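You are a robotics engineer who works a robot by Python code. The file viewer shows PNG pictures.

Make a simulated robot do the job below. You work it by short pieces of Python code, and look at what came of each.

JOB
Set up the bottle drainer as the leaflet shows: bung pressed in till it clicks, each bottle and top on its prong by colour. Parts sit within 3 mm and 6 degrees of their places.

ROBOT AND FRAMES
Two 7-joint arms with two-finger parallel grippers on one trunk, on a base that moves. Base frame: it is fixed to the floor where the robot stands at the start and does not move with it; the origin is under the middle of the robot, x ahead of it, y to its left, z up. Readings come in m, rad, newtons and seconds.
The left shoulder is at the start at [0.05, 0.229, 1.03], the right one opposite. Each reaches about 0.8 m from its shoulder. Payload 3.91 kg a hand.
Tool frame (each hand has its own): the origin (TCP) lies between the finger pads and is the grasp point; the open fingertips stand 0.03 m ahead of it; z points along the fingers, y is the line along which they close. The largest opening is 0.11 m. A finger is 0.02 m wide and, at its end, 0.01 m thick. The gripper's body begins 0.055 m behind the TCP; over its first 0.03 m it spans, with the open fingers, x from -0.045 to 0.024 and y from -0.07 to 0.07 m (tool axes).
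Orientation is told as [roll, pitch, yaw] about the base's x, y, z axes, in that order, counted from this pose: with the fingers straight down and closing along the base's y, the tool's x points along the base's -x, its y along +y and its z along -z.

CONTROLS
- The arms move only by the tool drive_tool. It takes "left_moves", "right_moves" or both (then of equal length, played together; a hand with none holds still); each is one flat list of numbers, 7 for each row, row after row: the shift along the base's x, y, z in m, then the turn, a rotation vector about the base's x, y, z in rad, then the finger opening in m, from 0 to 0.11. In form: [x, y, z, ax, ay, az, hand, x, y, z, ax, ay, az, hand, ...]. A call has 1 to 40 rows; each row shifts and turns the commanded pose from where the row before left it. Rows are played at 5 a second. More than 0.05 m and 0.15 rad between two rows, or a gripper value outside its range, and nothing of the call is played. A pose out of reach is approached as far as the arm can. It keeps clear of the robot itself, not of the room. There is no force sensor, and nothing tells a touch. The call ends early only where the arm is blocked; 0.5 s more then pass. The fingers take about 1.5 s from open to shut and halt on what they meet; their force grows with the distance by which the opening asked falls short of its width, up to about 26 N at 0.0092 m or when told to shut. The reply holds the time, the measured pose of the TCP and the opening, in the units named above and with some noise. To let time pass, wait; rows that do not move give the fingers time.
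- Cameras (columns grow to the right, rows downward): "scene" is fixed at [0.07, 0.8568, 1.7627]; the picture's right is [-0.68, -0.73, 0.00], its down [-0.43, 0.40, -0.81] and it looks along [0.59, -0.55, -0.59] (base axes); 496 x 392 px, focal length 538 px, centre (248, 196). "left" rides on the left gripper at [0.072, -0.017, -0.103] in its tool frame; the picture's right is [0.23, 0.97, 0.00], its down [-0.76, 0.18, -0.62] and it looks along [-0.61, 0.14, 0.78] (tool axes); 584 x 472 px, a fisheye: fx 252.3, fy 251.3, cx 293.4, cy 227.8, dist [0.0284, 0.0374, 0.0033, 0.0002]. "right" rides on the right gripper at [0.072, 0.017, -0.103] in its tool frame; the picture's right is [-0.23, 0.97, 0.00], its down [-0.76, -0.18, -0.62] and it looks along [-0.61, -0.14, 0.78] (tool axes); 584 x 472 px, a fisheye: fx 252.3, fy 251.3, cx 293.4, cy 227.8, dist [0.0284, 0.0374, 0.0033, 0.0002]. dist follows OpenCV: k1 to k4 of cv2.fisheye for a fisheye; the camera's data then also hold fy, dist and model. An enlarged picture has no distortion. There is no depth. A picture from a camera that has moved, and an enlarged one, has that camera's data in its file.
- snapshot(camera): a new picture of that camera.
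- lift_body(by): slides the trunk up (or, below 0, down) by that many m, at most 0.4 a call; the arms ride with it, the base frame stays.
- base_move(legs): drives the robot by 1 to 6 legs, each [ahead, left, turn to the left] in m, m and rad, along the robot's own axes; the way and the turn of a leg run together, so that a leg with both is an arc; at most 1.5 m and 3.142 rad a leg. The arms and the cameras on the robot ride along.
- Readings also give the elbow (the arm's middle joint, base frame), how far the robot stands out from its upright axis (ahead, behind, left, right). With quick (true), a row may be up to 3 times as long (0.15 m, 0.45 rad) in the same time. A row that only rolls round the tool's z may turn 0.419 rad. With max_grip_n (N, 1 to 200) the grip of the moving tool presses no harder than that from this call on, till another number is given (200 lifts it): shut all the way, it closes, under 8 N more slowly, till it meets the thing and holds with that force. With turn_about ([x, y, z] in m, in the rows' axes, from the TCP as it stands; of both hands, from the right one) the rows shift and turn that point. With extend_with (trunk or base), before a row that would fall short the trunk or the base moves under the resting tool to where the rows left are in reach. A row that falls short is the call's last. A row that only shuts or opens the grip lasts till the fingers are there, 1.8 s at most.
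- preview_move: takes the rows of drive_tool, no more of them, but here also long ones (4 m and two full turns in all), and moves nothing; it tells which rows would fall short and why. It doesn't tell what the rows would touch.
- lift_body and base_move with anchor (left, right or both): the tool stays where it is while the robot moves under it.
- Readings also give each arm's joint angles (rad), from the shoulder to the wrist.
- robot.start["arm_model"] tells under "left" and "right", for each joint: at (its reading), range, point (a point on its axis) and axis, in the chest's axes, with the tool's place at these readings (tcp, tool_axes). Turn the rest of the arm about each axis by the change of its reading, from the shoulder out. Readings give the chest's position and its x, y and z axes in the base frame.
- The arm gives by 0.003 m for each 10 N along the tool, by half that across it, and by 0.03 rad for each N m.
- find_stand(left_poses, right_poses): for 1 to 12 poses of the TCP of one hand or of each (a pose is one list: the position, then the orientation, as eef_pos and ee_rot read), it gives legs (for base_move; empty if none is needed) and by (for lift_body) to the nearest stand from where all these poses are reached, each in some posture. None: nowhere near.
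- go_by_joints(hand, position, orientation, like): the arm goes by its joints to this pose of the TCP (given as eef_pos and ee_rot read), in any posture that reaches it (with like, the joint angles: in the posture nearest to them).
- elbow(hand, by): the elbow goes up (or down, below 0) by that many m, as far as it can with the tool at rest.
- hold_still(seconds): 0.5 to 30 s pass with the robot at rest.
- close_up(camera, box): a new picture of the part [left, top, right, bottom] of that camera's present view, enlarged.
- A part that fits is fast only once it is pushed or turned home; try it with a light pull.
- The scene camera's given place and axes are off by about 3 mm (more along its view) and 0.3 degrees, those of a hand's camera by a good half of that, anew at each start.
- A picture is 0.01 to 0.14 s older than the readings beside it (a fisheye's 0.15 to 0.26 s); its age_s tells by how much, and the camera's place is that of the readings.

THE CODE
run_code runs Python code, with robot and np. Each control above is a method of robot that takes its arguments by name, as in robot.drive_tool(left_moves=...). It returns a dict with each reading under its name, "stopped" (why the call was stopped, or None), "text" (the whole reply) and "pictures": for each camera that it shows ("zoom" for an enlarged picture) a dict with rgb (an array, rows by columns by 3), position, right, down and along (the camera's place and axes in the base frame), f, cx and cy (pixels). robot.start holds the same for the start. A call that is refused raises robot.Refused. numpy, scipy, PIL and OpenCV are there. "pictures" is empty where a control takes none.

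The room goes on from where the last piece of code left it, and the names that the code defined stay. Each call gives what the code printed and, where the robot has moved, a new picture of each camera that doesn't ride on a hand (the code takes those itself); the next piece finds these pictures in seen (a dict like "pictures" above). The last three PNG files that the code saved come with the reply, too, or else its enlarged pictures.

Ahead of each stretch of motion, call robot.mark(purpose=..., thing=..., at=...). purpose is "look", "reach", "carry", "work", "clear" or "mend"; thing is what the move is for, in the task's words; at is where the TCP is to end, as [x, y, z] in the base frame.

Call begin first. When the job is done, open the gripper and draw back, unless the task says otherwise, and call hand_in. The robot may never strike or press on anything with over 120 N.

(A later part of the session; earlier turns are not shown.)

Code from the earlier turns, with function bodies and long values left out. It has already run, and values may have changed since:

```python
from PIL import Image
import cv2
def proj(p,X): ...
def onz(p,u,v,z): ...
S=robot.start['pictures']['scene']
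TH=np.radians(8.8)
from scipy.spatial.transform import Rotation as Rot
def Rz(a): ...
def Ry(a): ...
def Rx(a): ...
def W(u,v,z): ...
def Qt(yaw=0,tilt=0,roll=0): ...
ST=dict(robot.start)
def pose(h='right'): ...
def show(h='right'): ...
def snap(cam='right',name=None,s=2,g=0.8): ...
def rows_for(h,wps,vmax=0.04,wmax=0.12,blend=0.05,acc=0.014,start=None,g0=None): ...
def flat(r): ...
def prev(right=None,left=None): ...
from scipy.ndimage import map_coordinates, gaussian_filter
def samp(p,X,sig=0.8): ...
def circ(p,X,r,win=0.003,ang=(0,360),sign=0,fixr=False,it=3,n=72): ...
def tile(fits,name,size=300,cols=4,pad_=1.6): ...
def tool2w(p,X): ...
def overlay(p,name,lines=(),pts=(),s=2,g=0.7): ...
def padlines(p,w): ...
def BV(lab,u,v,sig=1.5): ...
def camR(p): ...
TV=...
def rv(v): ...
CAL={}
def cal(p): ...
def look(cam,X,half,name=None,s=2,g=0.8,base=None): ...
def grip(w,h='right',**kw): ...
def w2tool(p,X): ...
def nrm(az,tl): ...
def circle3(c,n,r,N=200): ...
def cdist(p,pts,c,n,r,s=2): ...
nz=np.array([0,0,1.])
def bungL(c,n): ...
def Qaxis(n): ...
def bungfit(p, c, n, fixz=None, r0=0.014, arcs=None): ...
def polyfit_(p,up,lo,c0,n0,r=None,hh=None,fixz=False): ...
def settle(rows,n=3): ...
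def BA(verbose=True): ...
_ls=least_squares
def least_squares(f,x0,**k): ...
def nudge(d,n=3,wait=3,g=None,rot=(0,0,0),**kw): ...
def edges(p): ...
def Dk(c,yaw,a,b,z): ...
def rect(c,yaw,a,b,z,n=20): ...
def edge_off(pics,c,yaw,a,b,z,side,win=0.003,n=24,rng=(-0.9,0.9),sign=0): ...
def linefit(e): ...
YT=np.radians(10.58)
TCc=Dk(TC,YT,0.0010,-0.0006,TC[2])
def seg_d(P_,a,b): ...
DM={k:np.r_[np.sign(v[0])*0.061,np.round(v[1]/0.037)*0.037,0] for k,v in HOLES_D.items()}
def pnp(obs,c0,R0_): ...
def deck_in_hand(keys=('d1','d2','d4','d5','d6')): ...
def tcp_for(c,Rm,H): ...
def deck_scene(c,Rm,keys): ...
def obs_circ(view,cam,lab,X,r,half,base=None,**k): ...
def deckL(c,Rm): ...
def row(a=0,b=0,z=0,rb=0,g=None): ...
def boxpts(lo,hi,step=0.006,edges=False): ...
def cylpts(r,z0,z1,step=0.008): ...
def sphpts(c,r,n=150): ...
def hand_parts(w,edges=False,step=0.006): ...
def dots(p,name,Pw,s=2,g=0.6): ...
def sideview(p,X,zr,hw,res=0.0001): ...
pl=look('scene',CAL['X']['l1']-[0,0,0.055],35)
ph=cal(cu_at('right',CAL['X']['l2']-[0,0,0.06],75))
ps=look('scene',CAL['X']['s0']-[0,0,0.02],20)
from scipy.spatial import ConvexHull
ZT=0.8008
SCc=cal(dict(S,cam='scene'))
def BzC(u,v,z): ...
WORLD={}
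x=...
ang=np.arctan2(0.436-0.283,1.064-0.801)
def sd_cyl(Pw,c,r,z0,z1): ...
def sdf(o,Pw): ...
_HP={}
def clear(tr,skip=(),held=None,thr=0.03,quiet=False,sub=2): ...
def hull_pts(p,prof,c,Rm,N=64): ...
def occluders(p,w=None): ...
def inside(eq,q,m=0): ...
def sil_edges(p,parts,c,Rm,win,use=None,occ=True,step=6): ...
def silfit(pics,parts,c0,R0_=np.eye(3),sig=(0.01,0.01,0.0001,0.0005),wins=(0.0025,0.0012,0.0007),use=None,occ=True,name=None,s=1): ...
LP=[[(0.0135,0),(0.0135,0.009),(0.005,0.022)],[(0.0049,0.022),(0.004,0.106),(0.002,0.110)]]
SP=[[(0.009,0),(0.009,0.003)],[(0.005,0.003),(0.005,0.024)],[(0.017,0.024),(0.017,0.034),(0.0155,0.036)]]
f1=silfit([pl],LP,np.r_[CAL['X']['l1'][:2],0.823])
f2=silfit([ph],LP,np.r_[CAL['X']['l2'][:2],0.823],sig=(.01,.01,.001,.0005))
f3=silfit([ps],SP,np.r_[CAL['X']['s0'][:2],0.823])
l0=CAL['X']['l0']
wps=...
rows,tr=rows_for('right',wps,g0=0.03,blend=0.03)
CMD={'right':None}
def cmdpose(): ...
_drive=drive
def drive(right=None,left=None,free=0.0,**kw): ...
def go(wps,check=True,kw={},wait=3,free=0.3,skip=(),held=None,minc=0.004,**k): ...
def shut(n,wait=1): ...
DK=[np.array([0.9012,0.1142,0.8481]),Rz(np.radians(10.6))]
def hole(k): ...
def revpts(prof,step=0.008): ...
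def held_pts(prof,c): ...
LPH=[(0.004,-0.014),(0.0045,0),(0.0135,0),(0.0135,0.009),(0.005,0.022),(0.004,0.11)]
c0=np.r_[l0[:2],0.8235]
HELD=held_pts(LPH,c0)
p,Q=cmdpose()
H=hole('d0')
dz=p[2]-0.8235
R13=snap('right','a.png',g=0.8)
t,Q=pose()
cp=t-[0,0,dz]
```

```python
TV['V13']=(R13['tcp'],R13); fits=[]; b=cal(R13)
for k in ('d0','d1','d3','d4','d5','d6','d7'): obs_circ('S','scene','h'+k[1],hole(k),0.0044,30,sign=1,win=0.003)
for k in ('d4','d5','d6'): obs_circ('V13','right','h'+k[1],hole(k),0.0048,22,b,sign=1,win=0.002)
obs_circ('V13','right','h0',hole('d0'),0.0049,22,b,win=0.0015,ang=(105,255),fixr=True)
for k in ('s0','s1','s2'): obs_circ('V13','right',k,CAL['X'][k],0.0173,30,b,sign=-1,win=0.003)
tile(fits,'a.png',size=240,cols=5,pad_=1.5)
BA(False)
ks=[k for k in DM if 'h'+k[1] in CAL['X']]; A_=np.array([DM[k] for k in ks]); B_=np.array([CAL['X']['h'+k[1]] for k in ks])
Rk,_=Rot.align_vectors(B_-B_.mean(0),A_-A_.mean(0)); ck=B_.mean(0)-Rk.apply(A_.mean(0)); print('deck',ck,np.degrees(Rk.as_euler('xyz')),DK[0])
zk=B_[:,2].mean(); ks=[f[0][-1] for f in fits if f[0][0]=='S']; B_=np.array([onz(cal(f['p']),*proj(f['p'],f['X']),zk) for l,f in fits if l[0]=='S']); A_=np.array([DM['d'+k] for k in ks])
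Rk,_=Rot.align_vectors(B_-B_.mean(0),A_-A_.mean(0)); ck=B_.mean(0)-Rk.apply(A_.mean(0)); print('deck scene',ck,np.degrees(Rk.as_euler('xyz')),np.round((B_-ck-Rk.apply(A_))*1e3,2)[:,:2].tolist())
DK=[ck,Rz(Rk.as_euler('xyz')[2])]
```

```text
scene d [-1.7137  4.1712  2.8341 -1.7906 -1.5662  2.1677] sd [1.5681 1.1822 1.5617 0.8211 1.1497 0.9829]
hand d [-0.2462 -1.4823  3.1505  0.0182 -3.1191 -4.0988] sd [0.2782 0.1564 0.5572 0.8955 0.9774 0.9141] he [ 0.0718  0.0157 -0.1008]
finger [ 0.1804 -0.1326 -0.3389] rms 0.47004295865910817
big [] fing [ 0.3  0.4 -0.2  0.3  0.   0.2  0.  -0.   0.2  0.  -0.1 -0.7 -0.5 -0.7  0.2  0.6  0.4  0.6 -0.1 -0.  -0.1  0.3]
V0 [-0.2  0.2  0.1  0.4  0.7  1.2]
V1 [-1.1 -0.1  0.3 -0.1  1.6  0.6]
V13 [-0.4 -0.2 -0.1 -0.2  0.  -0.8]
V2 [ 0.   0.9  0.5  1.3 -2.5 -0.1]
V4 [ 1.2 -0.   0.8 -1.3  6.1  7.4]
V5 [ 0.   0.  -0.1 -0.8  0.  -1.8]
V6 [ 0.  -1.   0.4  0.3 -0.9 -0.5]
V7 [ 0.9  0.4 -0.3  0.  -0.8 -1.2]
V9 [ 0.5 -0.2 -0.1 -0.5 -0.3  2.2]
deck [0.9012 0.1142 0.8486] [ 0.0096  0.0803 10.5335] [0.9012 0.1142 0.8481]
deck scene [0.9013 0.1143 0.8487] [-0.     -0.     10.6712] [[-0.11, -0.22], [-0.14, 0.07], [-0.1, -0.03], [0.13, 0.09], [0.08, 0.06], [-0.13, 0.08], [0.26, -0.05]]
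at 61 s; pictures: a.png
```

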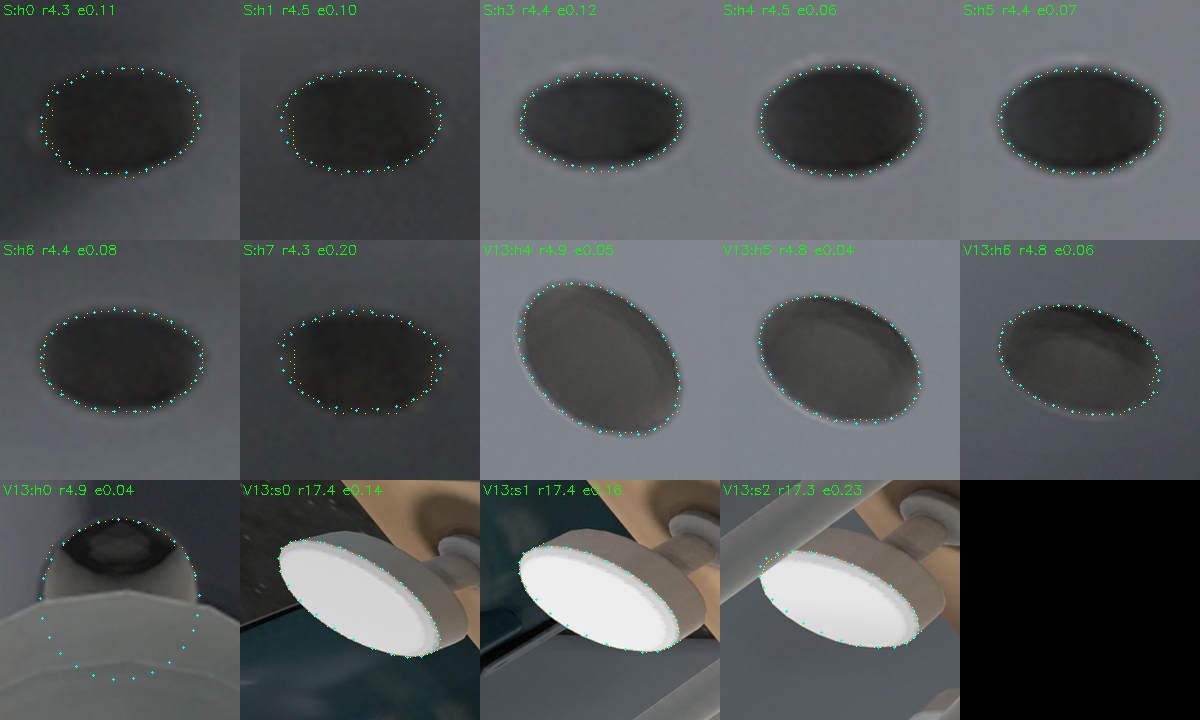

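```python
LP=[[(0.0135,0),(0.0135,0.009),(0.005,0.022)],[(0.0049,0.022),(0.004,0.105),(0.002,0.109)],[(0.00425,0),(0.00425,-0.014),(0.0022,-0.018)]]
SP=[[(0.009,0),(0.009,0.003)],[(0.005,0.003),(0.005,0.024)],[(0.017,0.024),(0.017,0.034),(0.0155,0.036)],[(0.00425,0),(0.00425,-0.014),(0.0022,-0.018)]]
def relocate(keys,partial=(),show_=None):
    "shift of the hand camera that makes the visible deck holes agree with their known places"
    b=cal(snap('right')); obs=[]; fl=[]
    for k in list(keys)+list(partial):
        X=hole(k); u,v=proj(b,X)
        if not(25<u<559 and 20<v<300): continue
        p=look('right',X,22,base=b)
        if any(inside(e,proj(p,circle3(X,nz,0.006,12)),0).any() for e in occluders(p)): continue
        f=circ(p,X,0.0049,win=0.0025,ang=(100,260),fixr=True) if k in partial else circ(p,X,0.0048,sign=1,win=0.003)
        if abs(f['r']-0.0048)<0.0004 and f['res']<0.0002: obs.append((p,X,proj(p,f['X']))); fl.append((k,f))
    def f(x): return np.concatenate([(proj(dict(p,position=p['position']+x),X)-px)/p['f']*np.linalg.norm(X-p['position'])/0.0002 for p,X,px in obs]+[x/0.0008])
    s=_ls(f,np.zeros(3),x_scale=1e-3); print('reloc',[k for k,_ in fl],np.round(s.x*1e3,2),'res',np.round(s.fun[:-3]*0.2,2)); return s.x
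def shifted(p,d): q=dict(p,position=p['position']+d); q['tcp']=(p['tcp'][0]+d,p['tcp'][1]); return q
def measure(PF,c0,d,zmid,hs=30,hh=60,sig=(.01,.01,.002,.02),name='a.png',R0_=np.eye(3),**k):
    mid=c0+[0,0,zmid]; ps=look('scene',mid,hs); ps['tcp']=(ps['tcp'][0]+d,ps['tcp'][1]); ph=shifted(look('right',mid,hh),d)
    f_=silfit([ps,ph],PF,c0+d,R0_,sig=sig,name=name,s=1.3,**k); print('part',f_['c'],'tilt',np.round(np.degrees(f_['R'][:2,2]),2),'n',f_['n'],'res',f_['res'],'grow',f_['grow'],'in hand',np.round(w2tool(ph,f_['c']),4)); return f_
d=relocate(['d4','d5','d6','d1'],['d0'])
t,Q=pose(); f_=measure(LP,t-[0,0,dz],d,0.025,hs=32,hh=70)
tip=f_['c']+f_['R']@[0,0,-0.018]; print('tip-hole',(tip-hole('d0'))*1e3)
```

```text
reloc ['d4', 'd5', 'd6', 'd0'] [-0.45 -0.01 -0.16] res [ 0.02  0.15  0.01  0.09  0.15  0.09 -0.21 -0.36]
part [0.9408 0.2338 0.8853] tilt [-0.04 -0.01] n [54, 50] res 0.09 grow 0.02 in hand [-0.0006  0.      0.0759]
tip-hole [ 0.0844 -0.8645 18.6603]
at 61 s; pictures: a.png
```

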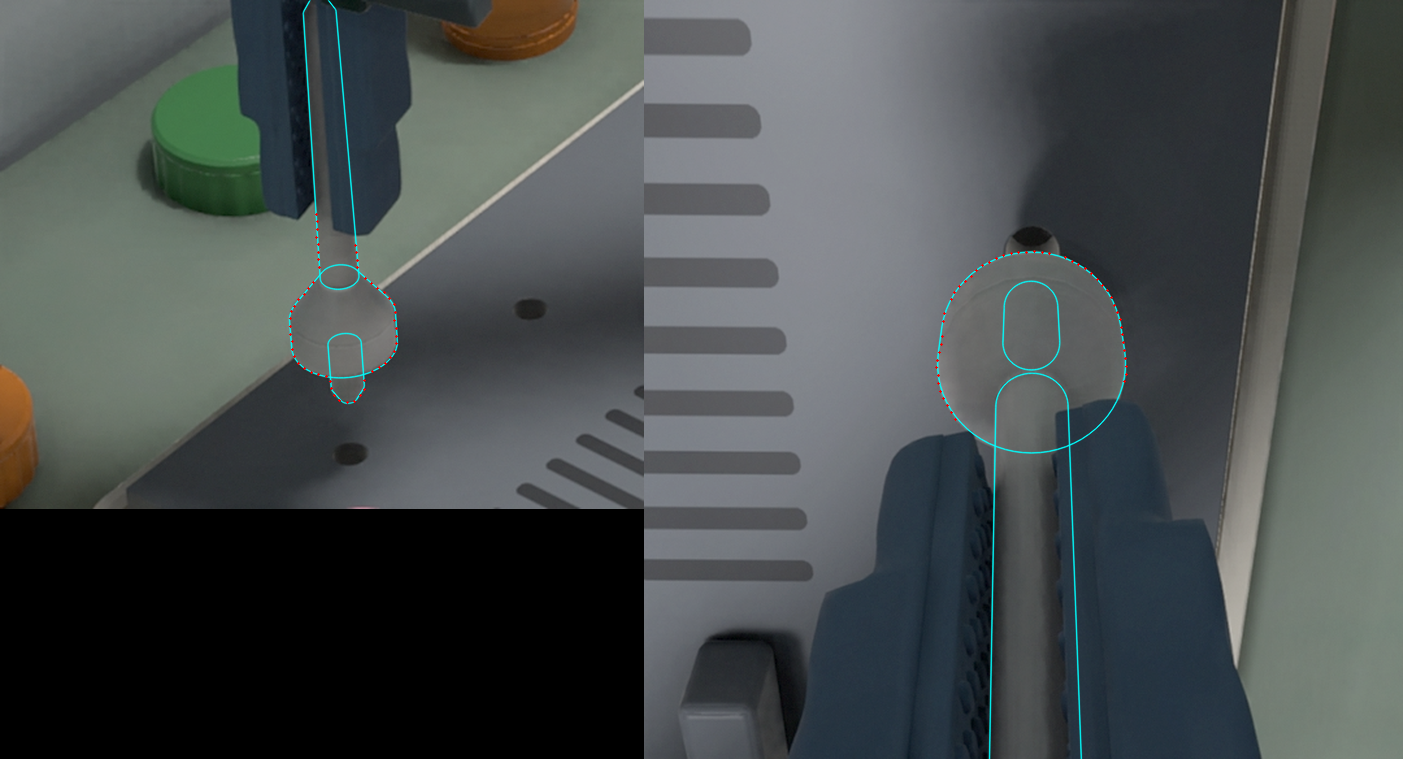

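```python
def insert(f_,k,peg=0.018,press=0.002,vslow=0.005):
    tip=f_['c']+f_['R']@[0,0,-peg]; H=hole(k); p,Q=cmdpose(); e=H-tip; down=H[2]-f_['c'][2]-press
    go([dict(p=p+[e[0],e[1],e[2]+0.004],v=0.012),dict(p=p+[e[0],e[1],down],v=vslow)],blend=0,check=False,free=0,acc=0.01)
    print('short of command',np.round((pose()[0]-cmdpose()[0])*1e3,1))
insert(f_,'d0'); show()
d=relocate(['d4','d5','d6','d1'])
f2=measure(LP[:2],hole('d0'),d,0.025,hs=32,hh=70); print('base-hole',(f2['c']-hole('d0'))*1e3)
```

```text
short of command [-0.1 -1.2  2.3]
right t 63.2 p [0.9406 0.2341 0.9241] uv [ 0.3522 -0.2169] rpy [ 0.002  0.007 -1.151] w 0.008 q [ 1.25  0.66 -1.42  0.94 -1.74  1.38 -0.94] elb [ 0.156 -0.437  1.175] chest [0.2839, 0.0748, 1.2507]
reloc ['d4', 'd5'] [-0.23  0.53  0.09] res [ 0.03 -0.07 -0.04  0.06]
part [0.9404 0.235  0.8494] tilt [-0.18  0.24] n [48, 53] res 0.079 grow -0.01 in hand [-0.0002  0.0001  0.0747]
base-hole [-0.336   0.3219  0.7426]
at 63 s; pictures: scene, a.png
```

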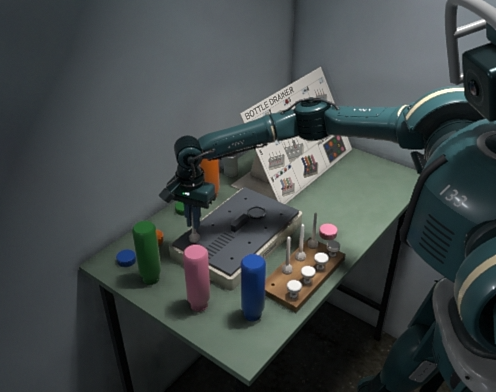

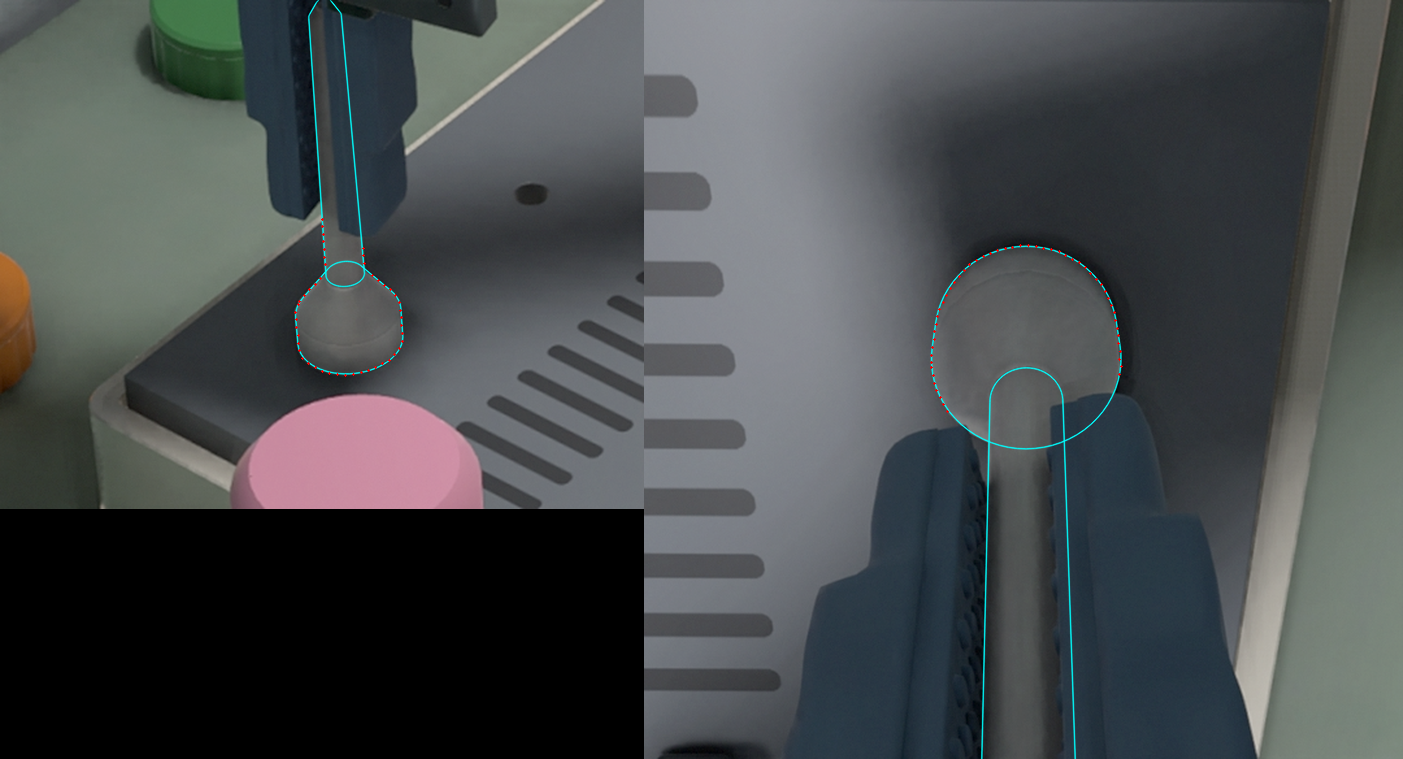

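```python
robot.mark(purpose='work',thing='long prong 1',at=[float(x) for x in pose()[0]])
nudge([0,0,-0.005],n=3,max_grip_n=25); show()
d=relocate(['d4','d5','d6']); f2=measure(LP[:2],hole('d0'),d,0.025,hs=32,hh=70,name=None); print('pressed: base-hole',(f2['c']-hole('d0'))*1e3)
nudge([0,0,0.0105],n=4,max_grip_n=4); show()
d=relocate(['d4','d5','d6']); f2=measure(LP[:2],hole('d0')+[0,0,0.0015],d,0.025,hs=32,hh=70,sig=(.01,.01,.005,.02)); print('pulled: base-hole',(f2['c']-hole('d0'))*1e3)
```

```text
right t 64.5 p [0.9407 0.2343 0.924 ] uv [ 0.3523 -0.2167] rpy [ 0.002  0.005 -1.151] w 0.008 q [ 1.25  0.65 -1.42  0.93 -1.74  1.38 -0.95] elb [ 0.155 -0.431  1.172] chest [0.2829, 0.0746, 1.251]
reloc ['d4', 'd5'] [-0.26  0.54  0.04] res [ 0.02 -0.06 -0.03  0.04]
part [0.9404 0.2351 0.8494] tilt [-0.5   0.52] n [48, 53] res 0.08 grow -0.03 in hand [-0.0002 -0.      0.0746]
pressed: base-hole [-0.3227  0.4095  0.7533]
right t 66.0 p [0.9395 0.234  0.9268] uv [ 0.3511 -0.2169] rpy [ 0.002  0.007 -1.151] w 0.008 q [ 1.26  0.66 -1.42  0.95 -1.74  1.39 -0.94] elb [ 0.153 -0.433  1.175] chest [0.2837, 0.074, 1.2513]
reloc ['d4', 'd5'] [0.47 0.35 0.33] res [ 0.04 -0.13 -0.01  0.14]
part [0.9404 0.2349 0.8528] tilt [-1.98  1.84] n [49, 53] res 0.088 grow 0.01 in hand [-0.0002  0.0001  0.0744]
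pulled: base-hole [-0.3227  0.2307  4.1155]
at 66 s; pictures: scene, a.png
```

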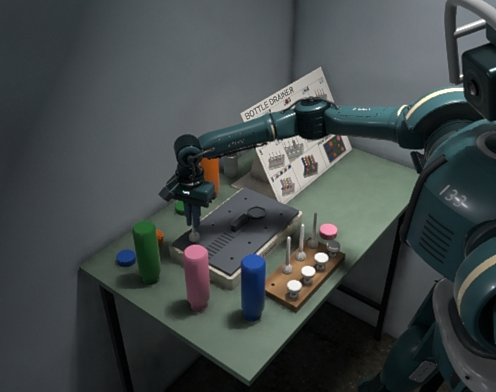

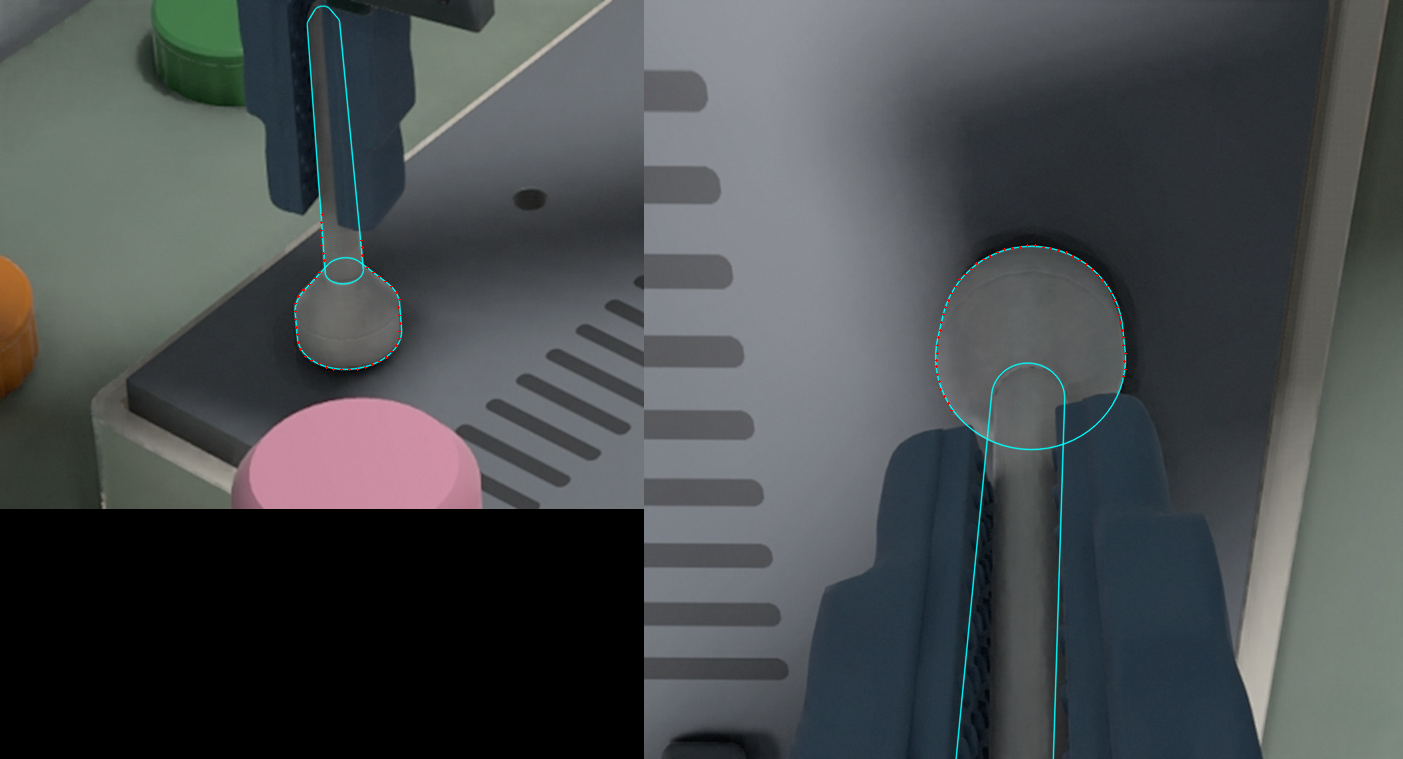

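```python
robot.mark(purpose='carry',thing='long prong 1',at=[float(x) for x in pose()[0]-[0,0,0.0035]])
nudge([0,0,-0.0045],n=2,wait=1,max_grip_n=12)
def opn(w): return drive(right=np.array([[0,0,0,0,0,0,w]]))
def lp_next(i,kprev,yaw,zg=0.894):
    "let go of the placed prong and reach for long prong i"
    p,Q=cmdpose(); robot.mark(purpose='clear',thing='long prong %d'%i,at=[float(p[0]),float(p[1]),1.0])
    opn(0.03); WORLD['L'+kprev]=('prong',hole(kprev)[:2],DK[0][2])
    l=CAL['X']['l%d'%i]; robot.mark(purpose='reach',thing='long prong %d'%(i+1),at=[float(l[0]),float(l[1]),zg])
    go([dict(p=np.r_[p[:2],1.02]),dict(p=np.r_[l[:2],1.0],Q=Qt(yaw)),dict(p=np.r_[l[:2],zg],v=0.028)],blend=0.03); show()
    t,Q=pose(); h_=look('right',np.r_[l[:2],0.86],75); f_=silfit([h_],LP[:2],np.r_[l[:2],0.8245],name='a.png'); print('prong in tool',w2tool(h_,f_['c']),f_['n'],f_['res'])
def lp_carry(i,k,yaw=None):
    global HELD,dz
    shut(12); show(); l=CAL['X']['l%d'%i]
    HELD=held_pts([(0.002,-0.018)]+LPH[1:],np.r_[l[:2],0.8245]); WORLD.pop('l%d'%i)
    p,Q=cmdpose(); H=hole(k); dz=pose()[0][2]-0.8245; Qn=Q if yaw is None else Qt(yaw)
    robot.mark(purpose='carry',thing='long prong %d'%(i+1),at=[float(H[0]),float(H[1]),float(H[2]+dz)])
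    go([dict(p=p+[0,0,0.085],v=0.025),dict(p=np.r_[H[:2],H[2]+dz+0.062],Q=Qn),dict(p=np.r_[H[:2],H[2]+dz+0.04],v=0.02)],blend=0.04,held=HELD,skip=('block','table')); show()
    d=relocate([x for x in ('d4','d5','d6','d7','d1','d2','d3') if x!=k and 'L'+x not in WORLD],[k])
    t,Q=pose(); f_=measure(LP,t-[0,0,dz],d,0.025,hs=32,hh=70,sig=(.01,.01,.002,.006),name='b.png')
    print('tip-hole',(f_['c']+f_['R']@[0,0,-0.018]-H)*1e3); return f_
lp_next(1,'d0',-70)
f_=lp_carry(1,'d1')
```

```text
clearance {'Ld0': (0.0098, 'fing', 2), 'l1': (0.0102, 'fing', 11)} rows 14
right t 71.1 p [0.7131 0.1249 0.8941] uv [ 0.1106 -0.29  ] rpy [ 0.004 -0.005 -1.073] w 0.0301 q [ 1.09  1.12 -1.6   2.11 -2.01  1.29 -0.25] elb [ 0.117 -0.576  1.178] chest [0.2844, 0.0746, 1.2477]
prong in tool [-0.0003  0.0008  0.0698] [156] 0.084
right t 72.9 p [0.7131 0.1249 0.8943] uv [ 0.1106 -0.29  ] rpy [ 0.006 -0.005 -1.073] w 0.0086 q [ 1.09  1.12 -1.6   2.11 -2.01  1.29 -0.25] elb [ 0.117 -0.576  1.178] chest [0.2844, 0.0746, 1.2478]
clearance {} rows 12
right t 76.0 p [0.9524 0.1629 0.9592] uv [ 0.3529 -0.2891] rpy [ 0.002 -0.003 -1.073] w 0.0086 q [ 1.31  0.9  -1.46  1.17 -1.69  1.42 -1.03] elb [ 0.152 -0.507  1.197] chest [0.2852, 0.0732, 1.2463]
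reloc ['d4', 'd5', 'd6', 'd7', 'd1'] [ 0.88 -0.98 -0.38] res [-0.14  0.2  -0.01  0.    0.05  0.09  0.26  0.15 -0.07 -0.51]
part [0.9542 0.1612 0.8868] tilt [0.04 0.13] n [47, 50] res 0.095 grow -0.07 in hand [-0.0007  0.0001  0.0719]
tip-hole [-0.2301 -0.8175 20.1332]
at 76 s; pictures: scene, a.png, b.png
```

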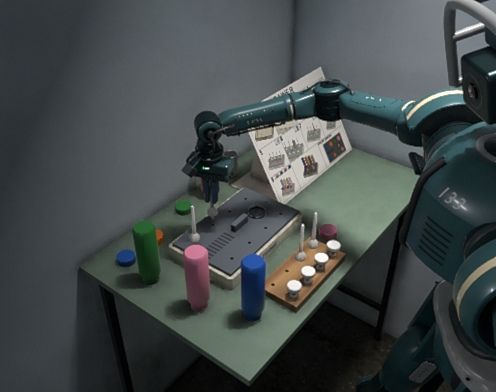

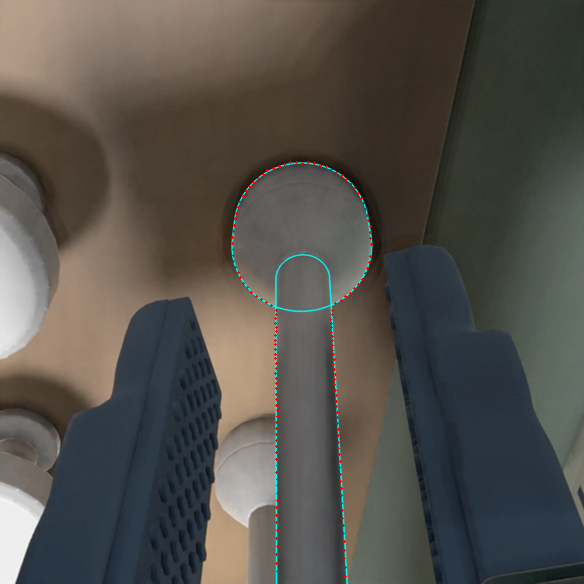

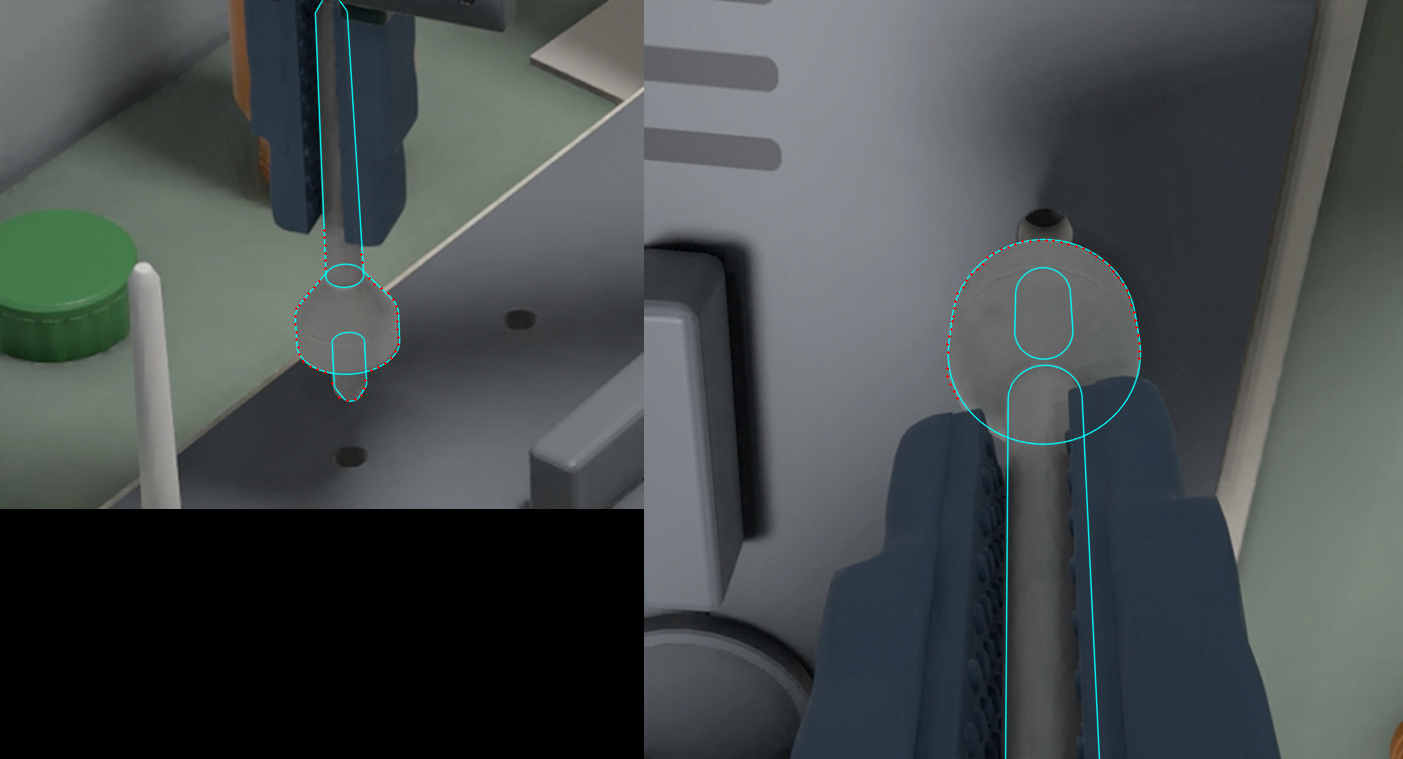

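```python
def seat_check(PF,k,zmid=0.025,hs=32,hh=70):
    f2=measure(PF,hole(k),np.zeros(3),zmid,hs=hs,hh=hh,sig=(.01,.01,.003,.006),name=None); e=(f2['c']-hole(k))*1e3; print('seated? base-hole',e)
    if abs(e[2]-0.5)>2 or np.linalg.norm(e[:2])>2: raise RuntimeError('not seated')
insert(f_,'d1',press=0.0015); seat_check(LP[:2],'d1')
lp_next(2,'d1',-70)
f_=lp_carry(2,'d2')
```

```text
short of command [-0.1 -0.7  0.4]
part [0.9541 0.1621 0.8497] tilt [-0.05  1.39] n [42, 50] res 0.095 grow -0.1 in hand [-0.0001  0.0001  0.0701]
seated? base-hole [-0.3338  0.1254  1.0097]
clearance {'Ld1': (0.0099, 'fing', 0), 'l2': (0.0102, 'fing', 11)} rows 14
right t 82.4 p [0.7227 0.0657 0.8947] uv [ 0.1111 -0.35  ] rpy [ 0.002 -0.003 -1.073] w 0.0303 q [ 1.03  1.32 -1.59  2.18 -2.02  1.22 -0.36] elb [ 0.089 -0.627  1.198] chest [0.2839, 0.0753, 1.2471]
prong in tool [-0.0005  0.0004  0.0703] [156] 0.11
right t 84.2 p [0.7228 0.0658 0.8949] uv [ 0.1112 -0.3499] rpy [ 0.002 -0.003 -1.073] w 0.0085 q [ 1.03  1.32 -1.59  2.18 -2.02  1.22 -0.36] elb [ 0.089 -0.627  1.198] chest [0.2839, 0.0753, 1.2471]
clearance {} rows 12
right t 87.3 p [0.968  0.0893 0.9598] uv [ 0.3571 -0.3642] rpy [ 0.002 -0.003 -1.073] w 0.0081 q [ 1.29  1.08 -1.47  1.25 -1.65  1.39 -1.13] elb [ 0.132 -0.559  1.207] chest [0.284, 0.0753, 1.2469]
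reloc ['d5', 'd6', 'd7', 'd2'] [-0.24 -0.1  -0.39] res [-0.1   0.15 -0.    0.05  0.11  0.19  0.02 -0.48]
part [0.9686 0.0886 0.8879] tilt [0.03 0.12] n [48, 50] res 0.086 grow -0.11 in hand [-0.0006  0.0001  0.0715]
tip-hole [ 0.4985 -0.7262 21.1929]
at 87 s; pictures: scene, a.png, b.png
```

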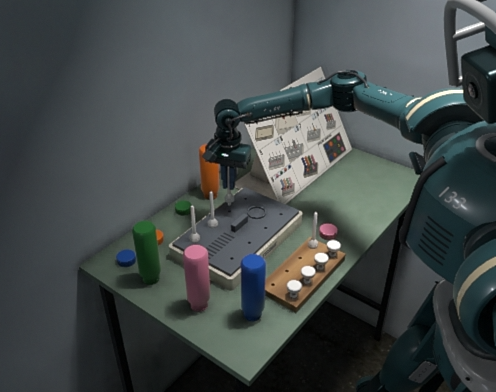

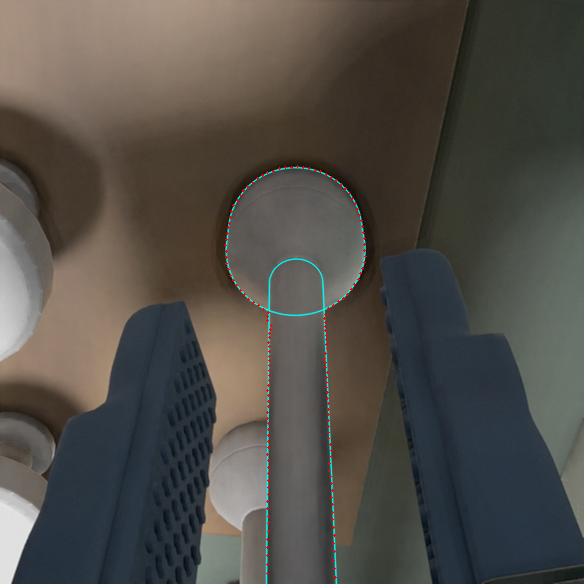

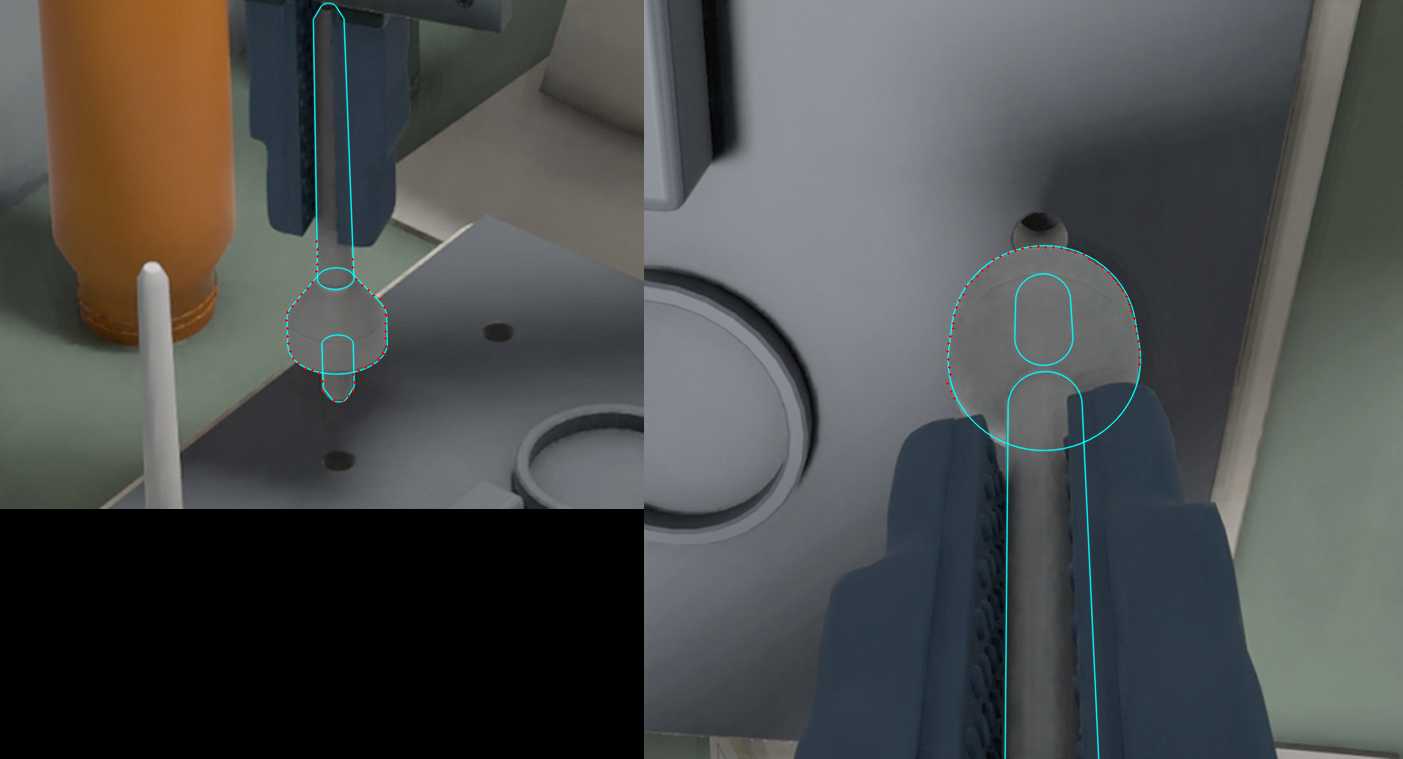

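```python
R14=snap('right','c.png',g=0.7); d14=relocate(['d5','d6','d7'],['d2'])
RINGC=DK[0]+DK[1]@[-0.005,-0.074,0.006]
hr=shifted(look('right',RINGC,50),d14); ri=circ(hr,RINGC,0.0225,win=0.0015); ro=circ(hr,ri['X'],0.026,win=0.0012,ang=(-80,80))
print('ring',DK[1].T@(ri['X']-DK[0]),ri['r'],ri['res'],DK[1].T@(ro['X']-DK[0]),ro['r'])
sr=look('scene',RINGC,20); 
Image.fromarray(np.hstack([overlay(hr,None,[circle3(ri['X'],nz,ri['r']),circle3(ri['X']-[0,0,0.006],nz,ri['r'])],s=1.2)[:588],overlay(sr,None,[circle3(ri['X'],nz,ri['r']),circle3(ri['X']-[0,0,0.006],nz,ri['r'])],s=1.5)])).save('d.png')
insert(f_,'d2',press=0.0015); seat_check(LP[:2],'d2')
lp_next(3,'d2',-70)
f_=lp_carry(3,'d3')
Image.open('d.png').save('d2.png'); Image.open('c.png').save('c2.png')
```

```text
reloc ['d5', 'd6', 'd7', 'd2'] [-0.25 -0.12 -0.41] res [-0.1   0.15  0.    0.06  0.1   0.18  0.01 -0.49]
ring [-0.005 -0.074  0.006] 0.022913504790456483 9.260166886553706e-05 [-0.0053 -0.0746  0.006 ] 0.025857532774809303
short of command [ 0.1 -0.5  0.4]
part [0.9683 0.0891 0.8492] tilt [-0.04  1.22] n [41, 50] res 0.093 grow -0.05 in hand [-0.0002  0.0001  0.07  ]
seated? base-hole [ 0.2133 -0.1166  0.4986]
clearance {'Ld2': (0.0098, 'fing', 2), 'l3': (0.0103, 'fing', 14)} rows 14
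right t 93.7 p [0.7317 0.0066 0.8936] uv [ 0.1109 -0.4098] rpy [-0.003 -0.002 -1.061] w 0.0303 q [ 0.98  1.52 -1.61  2.22 -2.    1.11 -0.51] elb [ 0.052 -0.666  1.228] chest [0.2839, 0.0753, 1.2469]
prong in tool [-0.0002  0.0007  0.0694] [156] 0.096
right t 95.5 p [0.7318 0.0066 0.8937] uv [ 0.111  -0.4098] rpy [-0.003 -0.002 -1.061] w 0.0082 q [ 0.98  1.52 -1.61  2.22 -2.    1.11 -0.51] elb [ 0.052 -0.666  1.228] chest [0.2839, 0.0753, 1.2469]
clearance {} rows 12
right t 98.6 p [0.9824 0.0171 0.9577] uv [ 0.3603 -0.4378] rpy [-0.003 -0.002 -1.061] w 0.0082 q [ 1.25  1.22 -1.46  1.25 -1.61  1.36 -1.29] elb [ 0.113 -0.597  1.212] chest [0.2838, 0.0742, 1.2507]
reloc ['d6', 'd7', 'd3'] [-0.1  -0.22 -0.15] res [-0.05  0.1  -0.03  0.1   0.09 -0.25]
part [0.9822 0.0162 0.8876] tilt [-0.02  0.  ] n [43, 49] res 0.087 grow 0.04 in hand [-0.0004  0.0001  0.0702]
tip-hole [ 0.4015 -0.3428 20.9248]
at 99 s; pictures: scene, b.png, d2.png, c2.png
```

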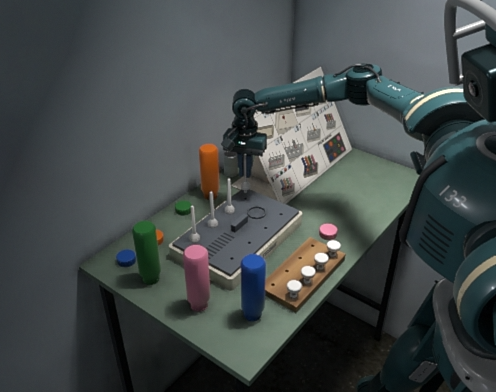

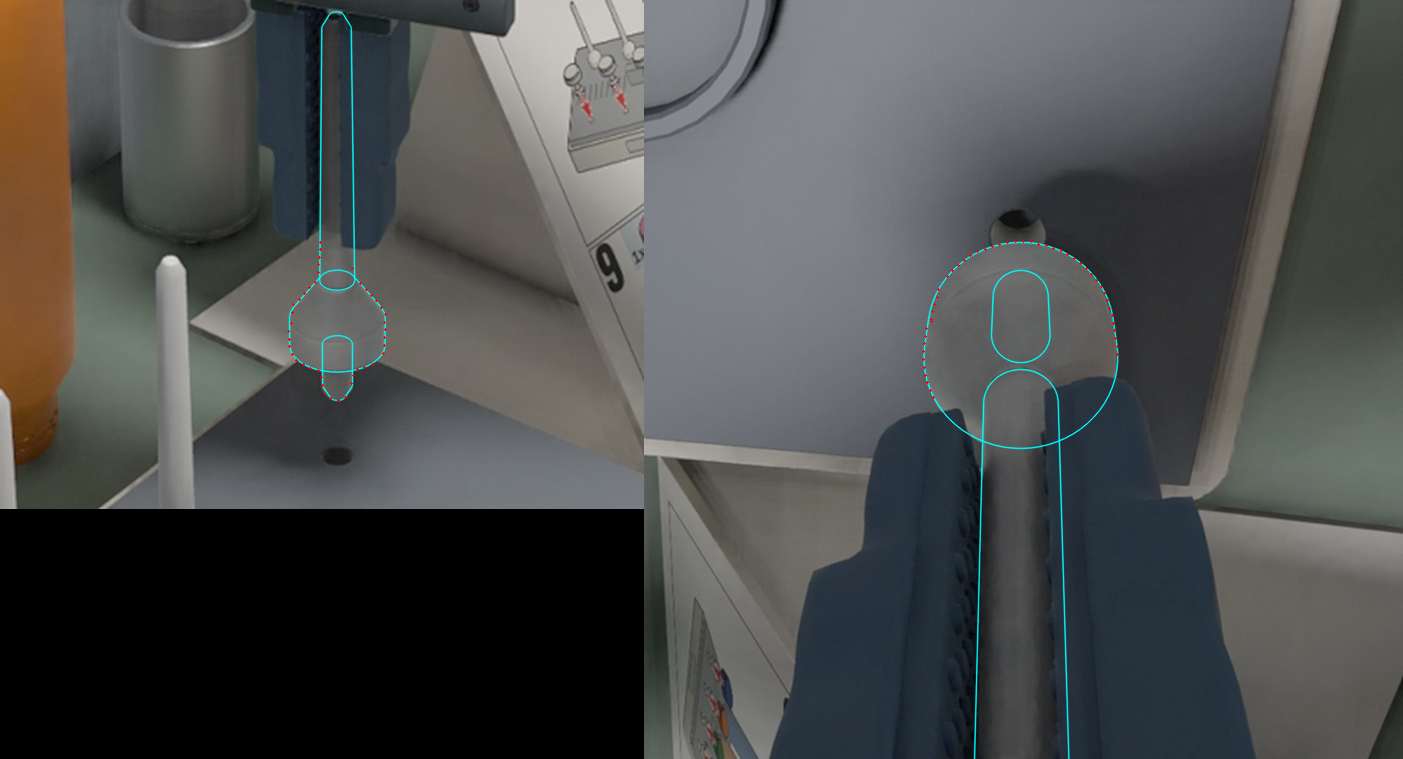

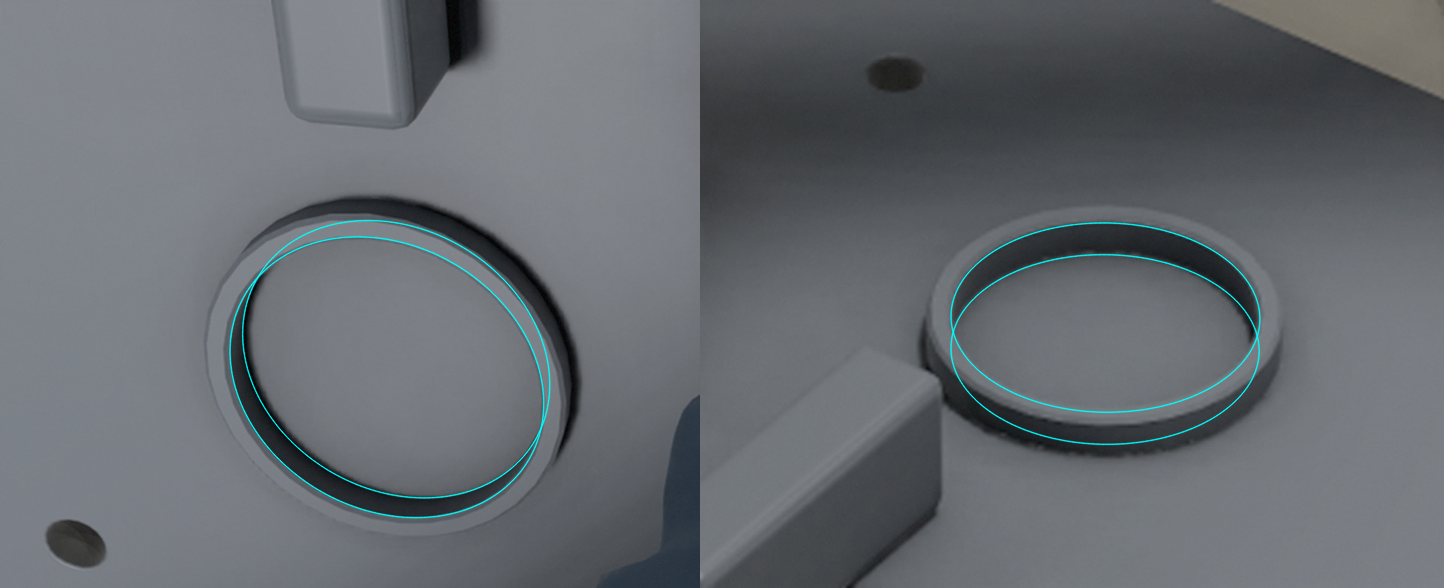

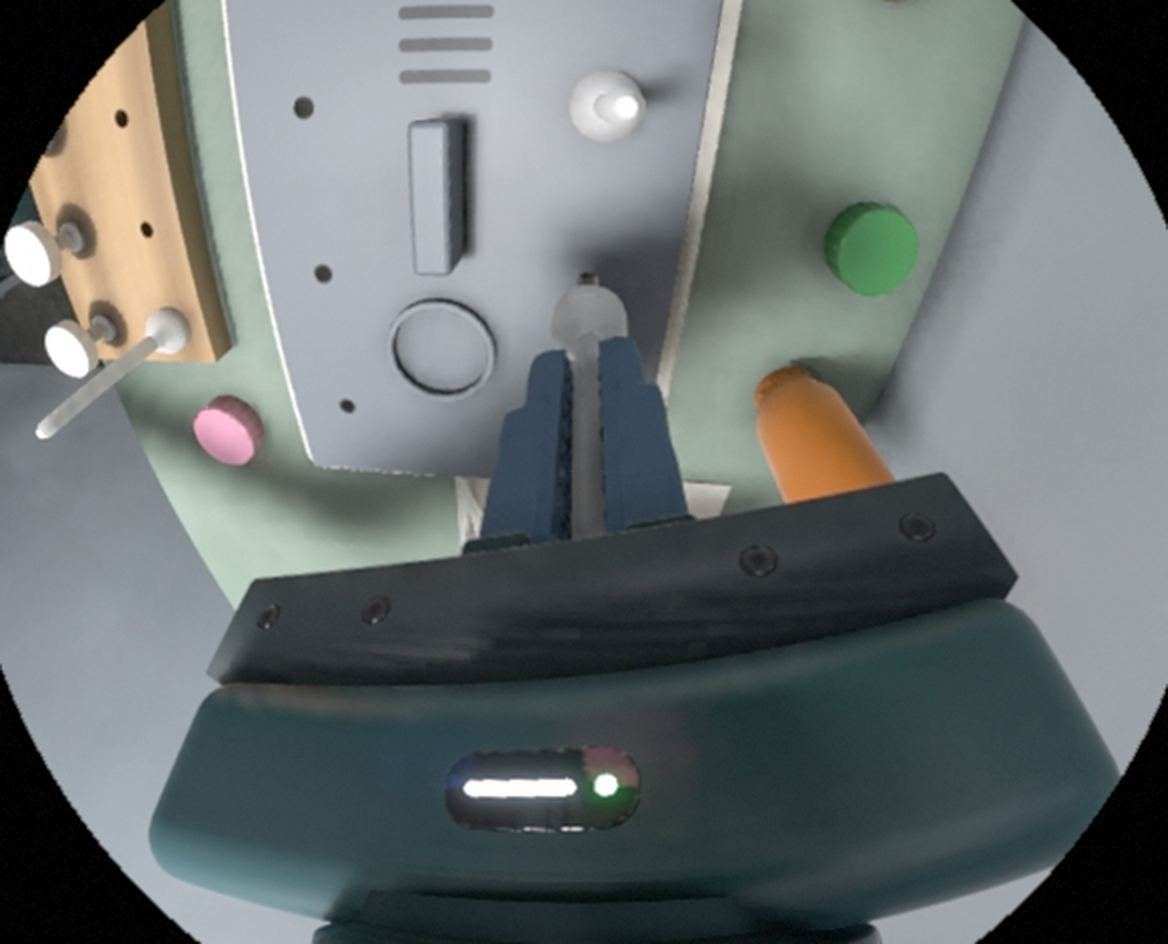

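```python
insert(f_,'d3',press=0.0015); seat_check(LP[:2],'d3')
R15=snap('right','c.png',g=0.7)
ZB=0.8243
p,Q=cmdpose(); robot.mark(purpose='clear',thing='long prong 4',at=[float(p[0]),float(p[1]),1.0])
opn(0.03); WORLD['Ld3']=('prong',hole('d3')[:2],DK[0][2])
def sp_pos(i): return CAL['X']['s%d'%i][:2]+[0.0003,0]
l=sp_pos(3); robot.mark(purpose='reach',thing='short prong 1',at=[float(l[0]),float(l[1]),ZB+0.048])
go([dict(p=np.r_[p[:2],1.02]),dict(p=W(0.22,-0.425,0.99),g=0.04),dict(p=np.r_[l,0.915],Q=Qt(-65),g=0.047),dict(p=np.r_[l,ZB+0.048],v=0.02)],blend=0.03); show()
def sp_look(i):
    l=sp_pos(i); h_=look('right',np.r_[l,0.85],55); f_=silfit([h_],SP[:3],np.r_[l,ZB],name='a.png',s=1.3); e=w2tool(h_,f_['c']); print('prong in tool',e,f_['n'],f_['res']); return e
sp_look(3)
```

```text
short of command [1.9 0.4 2.7]
part [0.9836 0.016  0.8486] tilt [ 0.02 -1.85] n [40, 48] res 0.138 grow 0.12 in hand [-0.0012 -0.0001  0.0714]
seated? base-hole [ 1.8023 -0.5726 -0.0802]
clearance {'s3': (0.0063, 'fing', 14), 'Ld3': (0.0101, 'fing', 0)} rows 15
right t 105.2 p [ 0.6738 -0.0029  0.8725] uv [ 0.0522 -0.4103] rpy [ 0.004  0.    -0.982] w 0.0461 q [ 0.87  1.5  -1.69  2.34 -2.24  1.06 -0.36] elb [ 0.052 -0.667  1.22 ] chest [0.2847, 0.0742, 1.2491]
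prong in tool [-0.0004  0.0001  0.0483] [168] 0.121
at 105 s; pictures: scene, c.png, a.png
```

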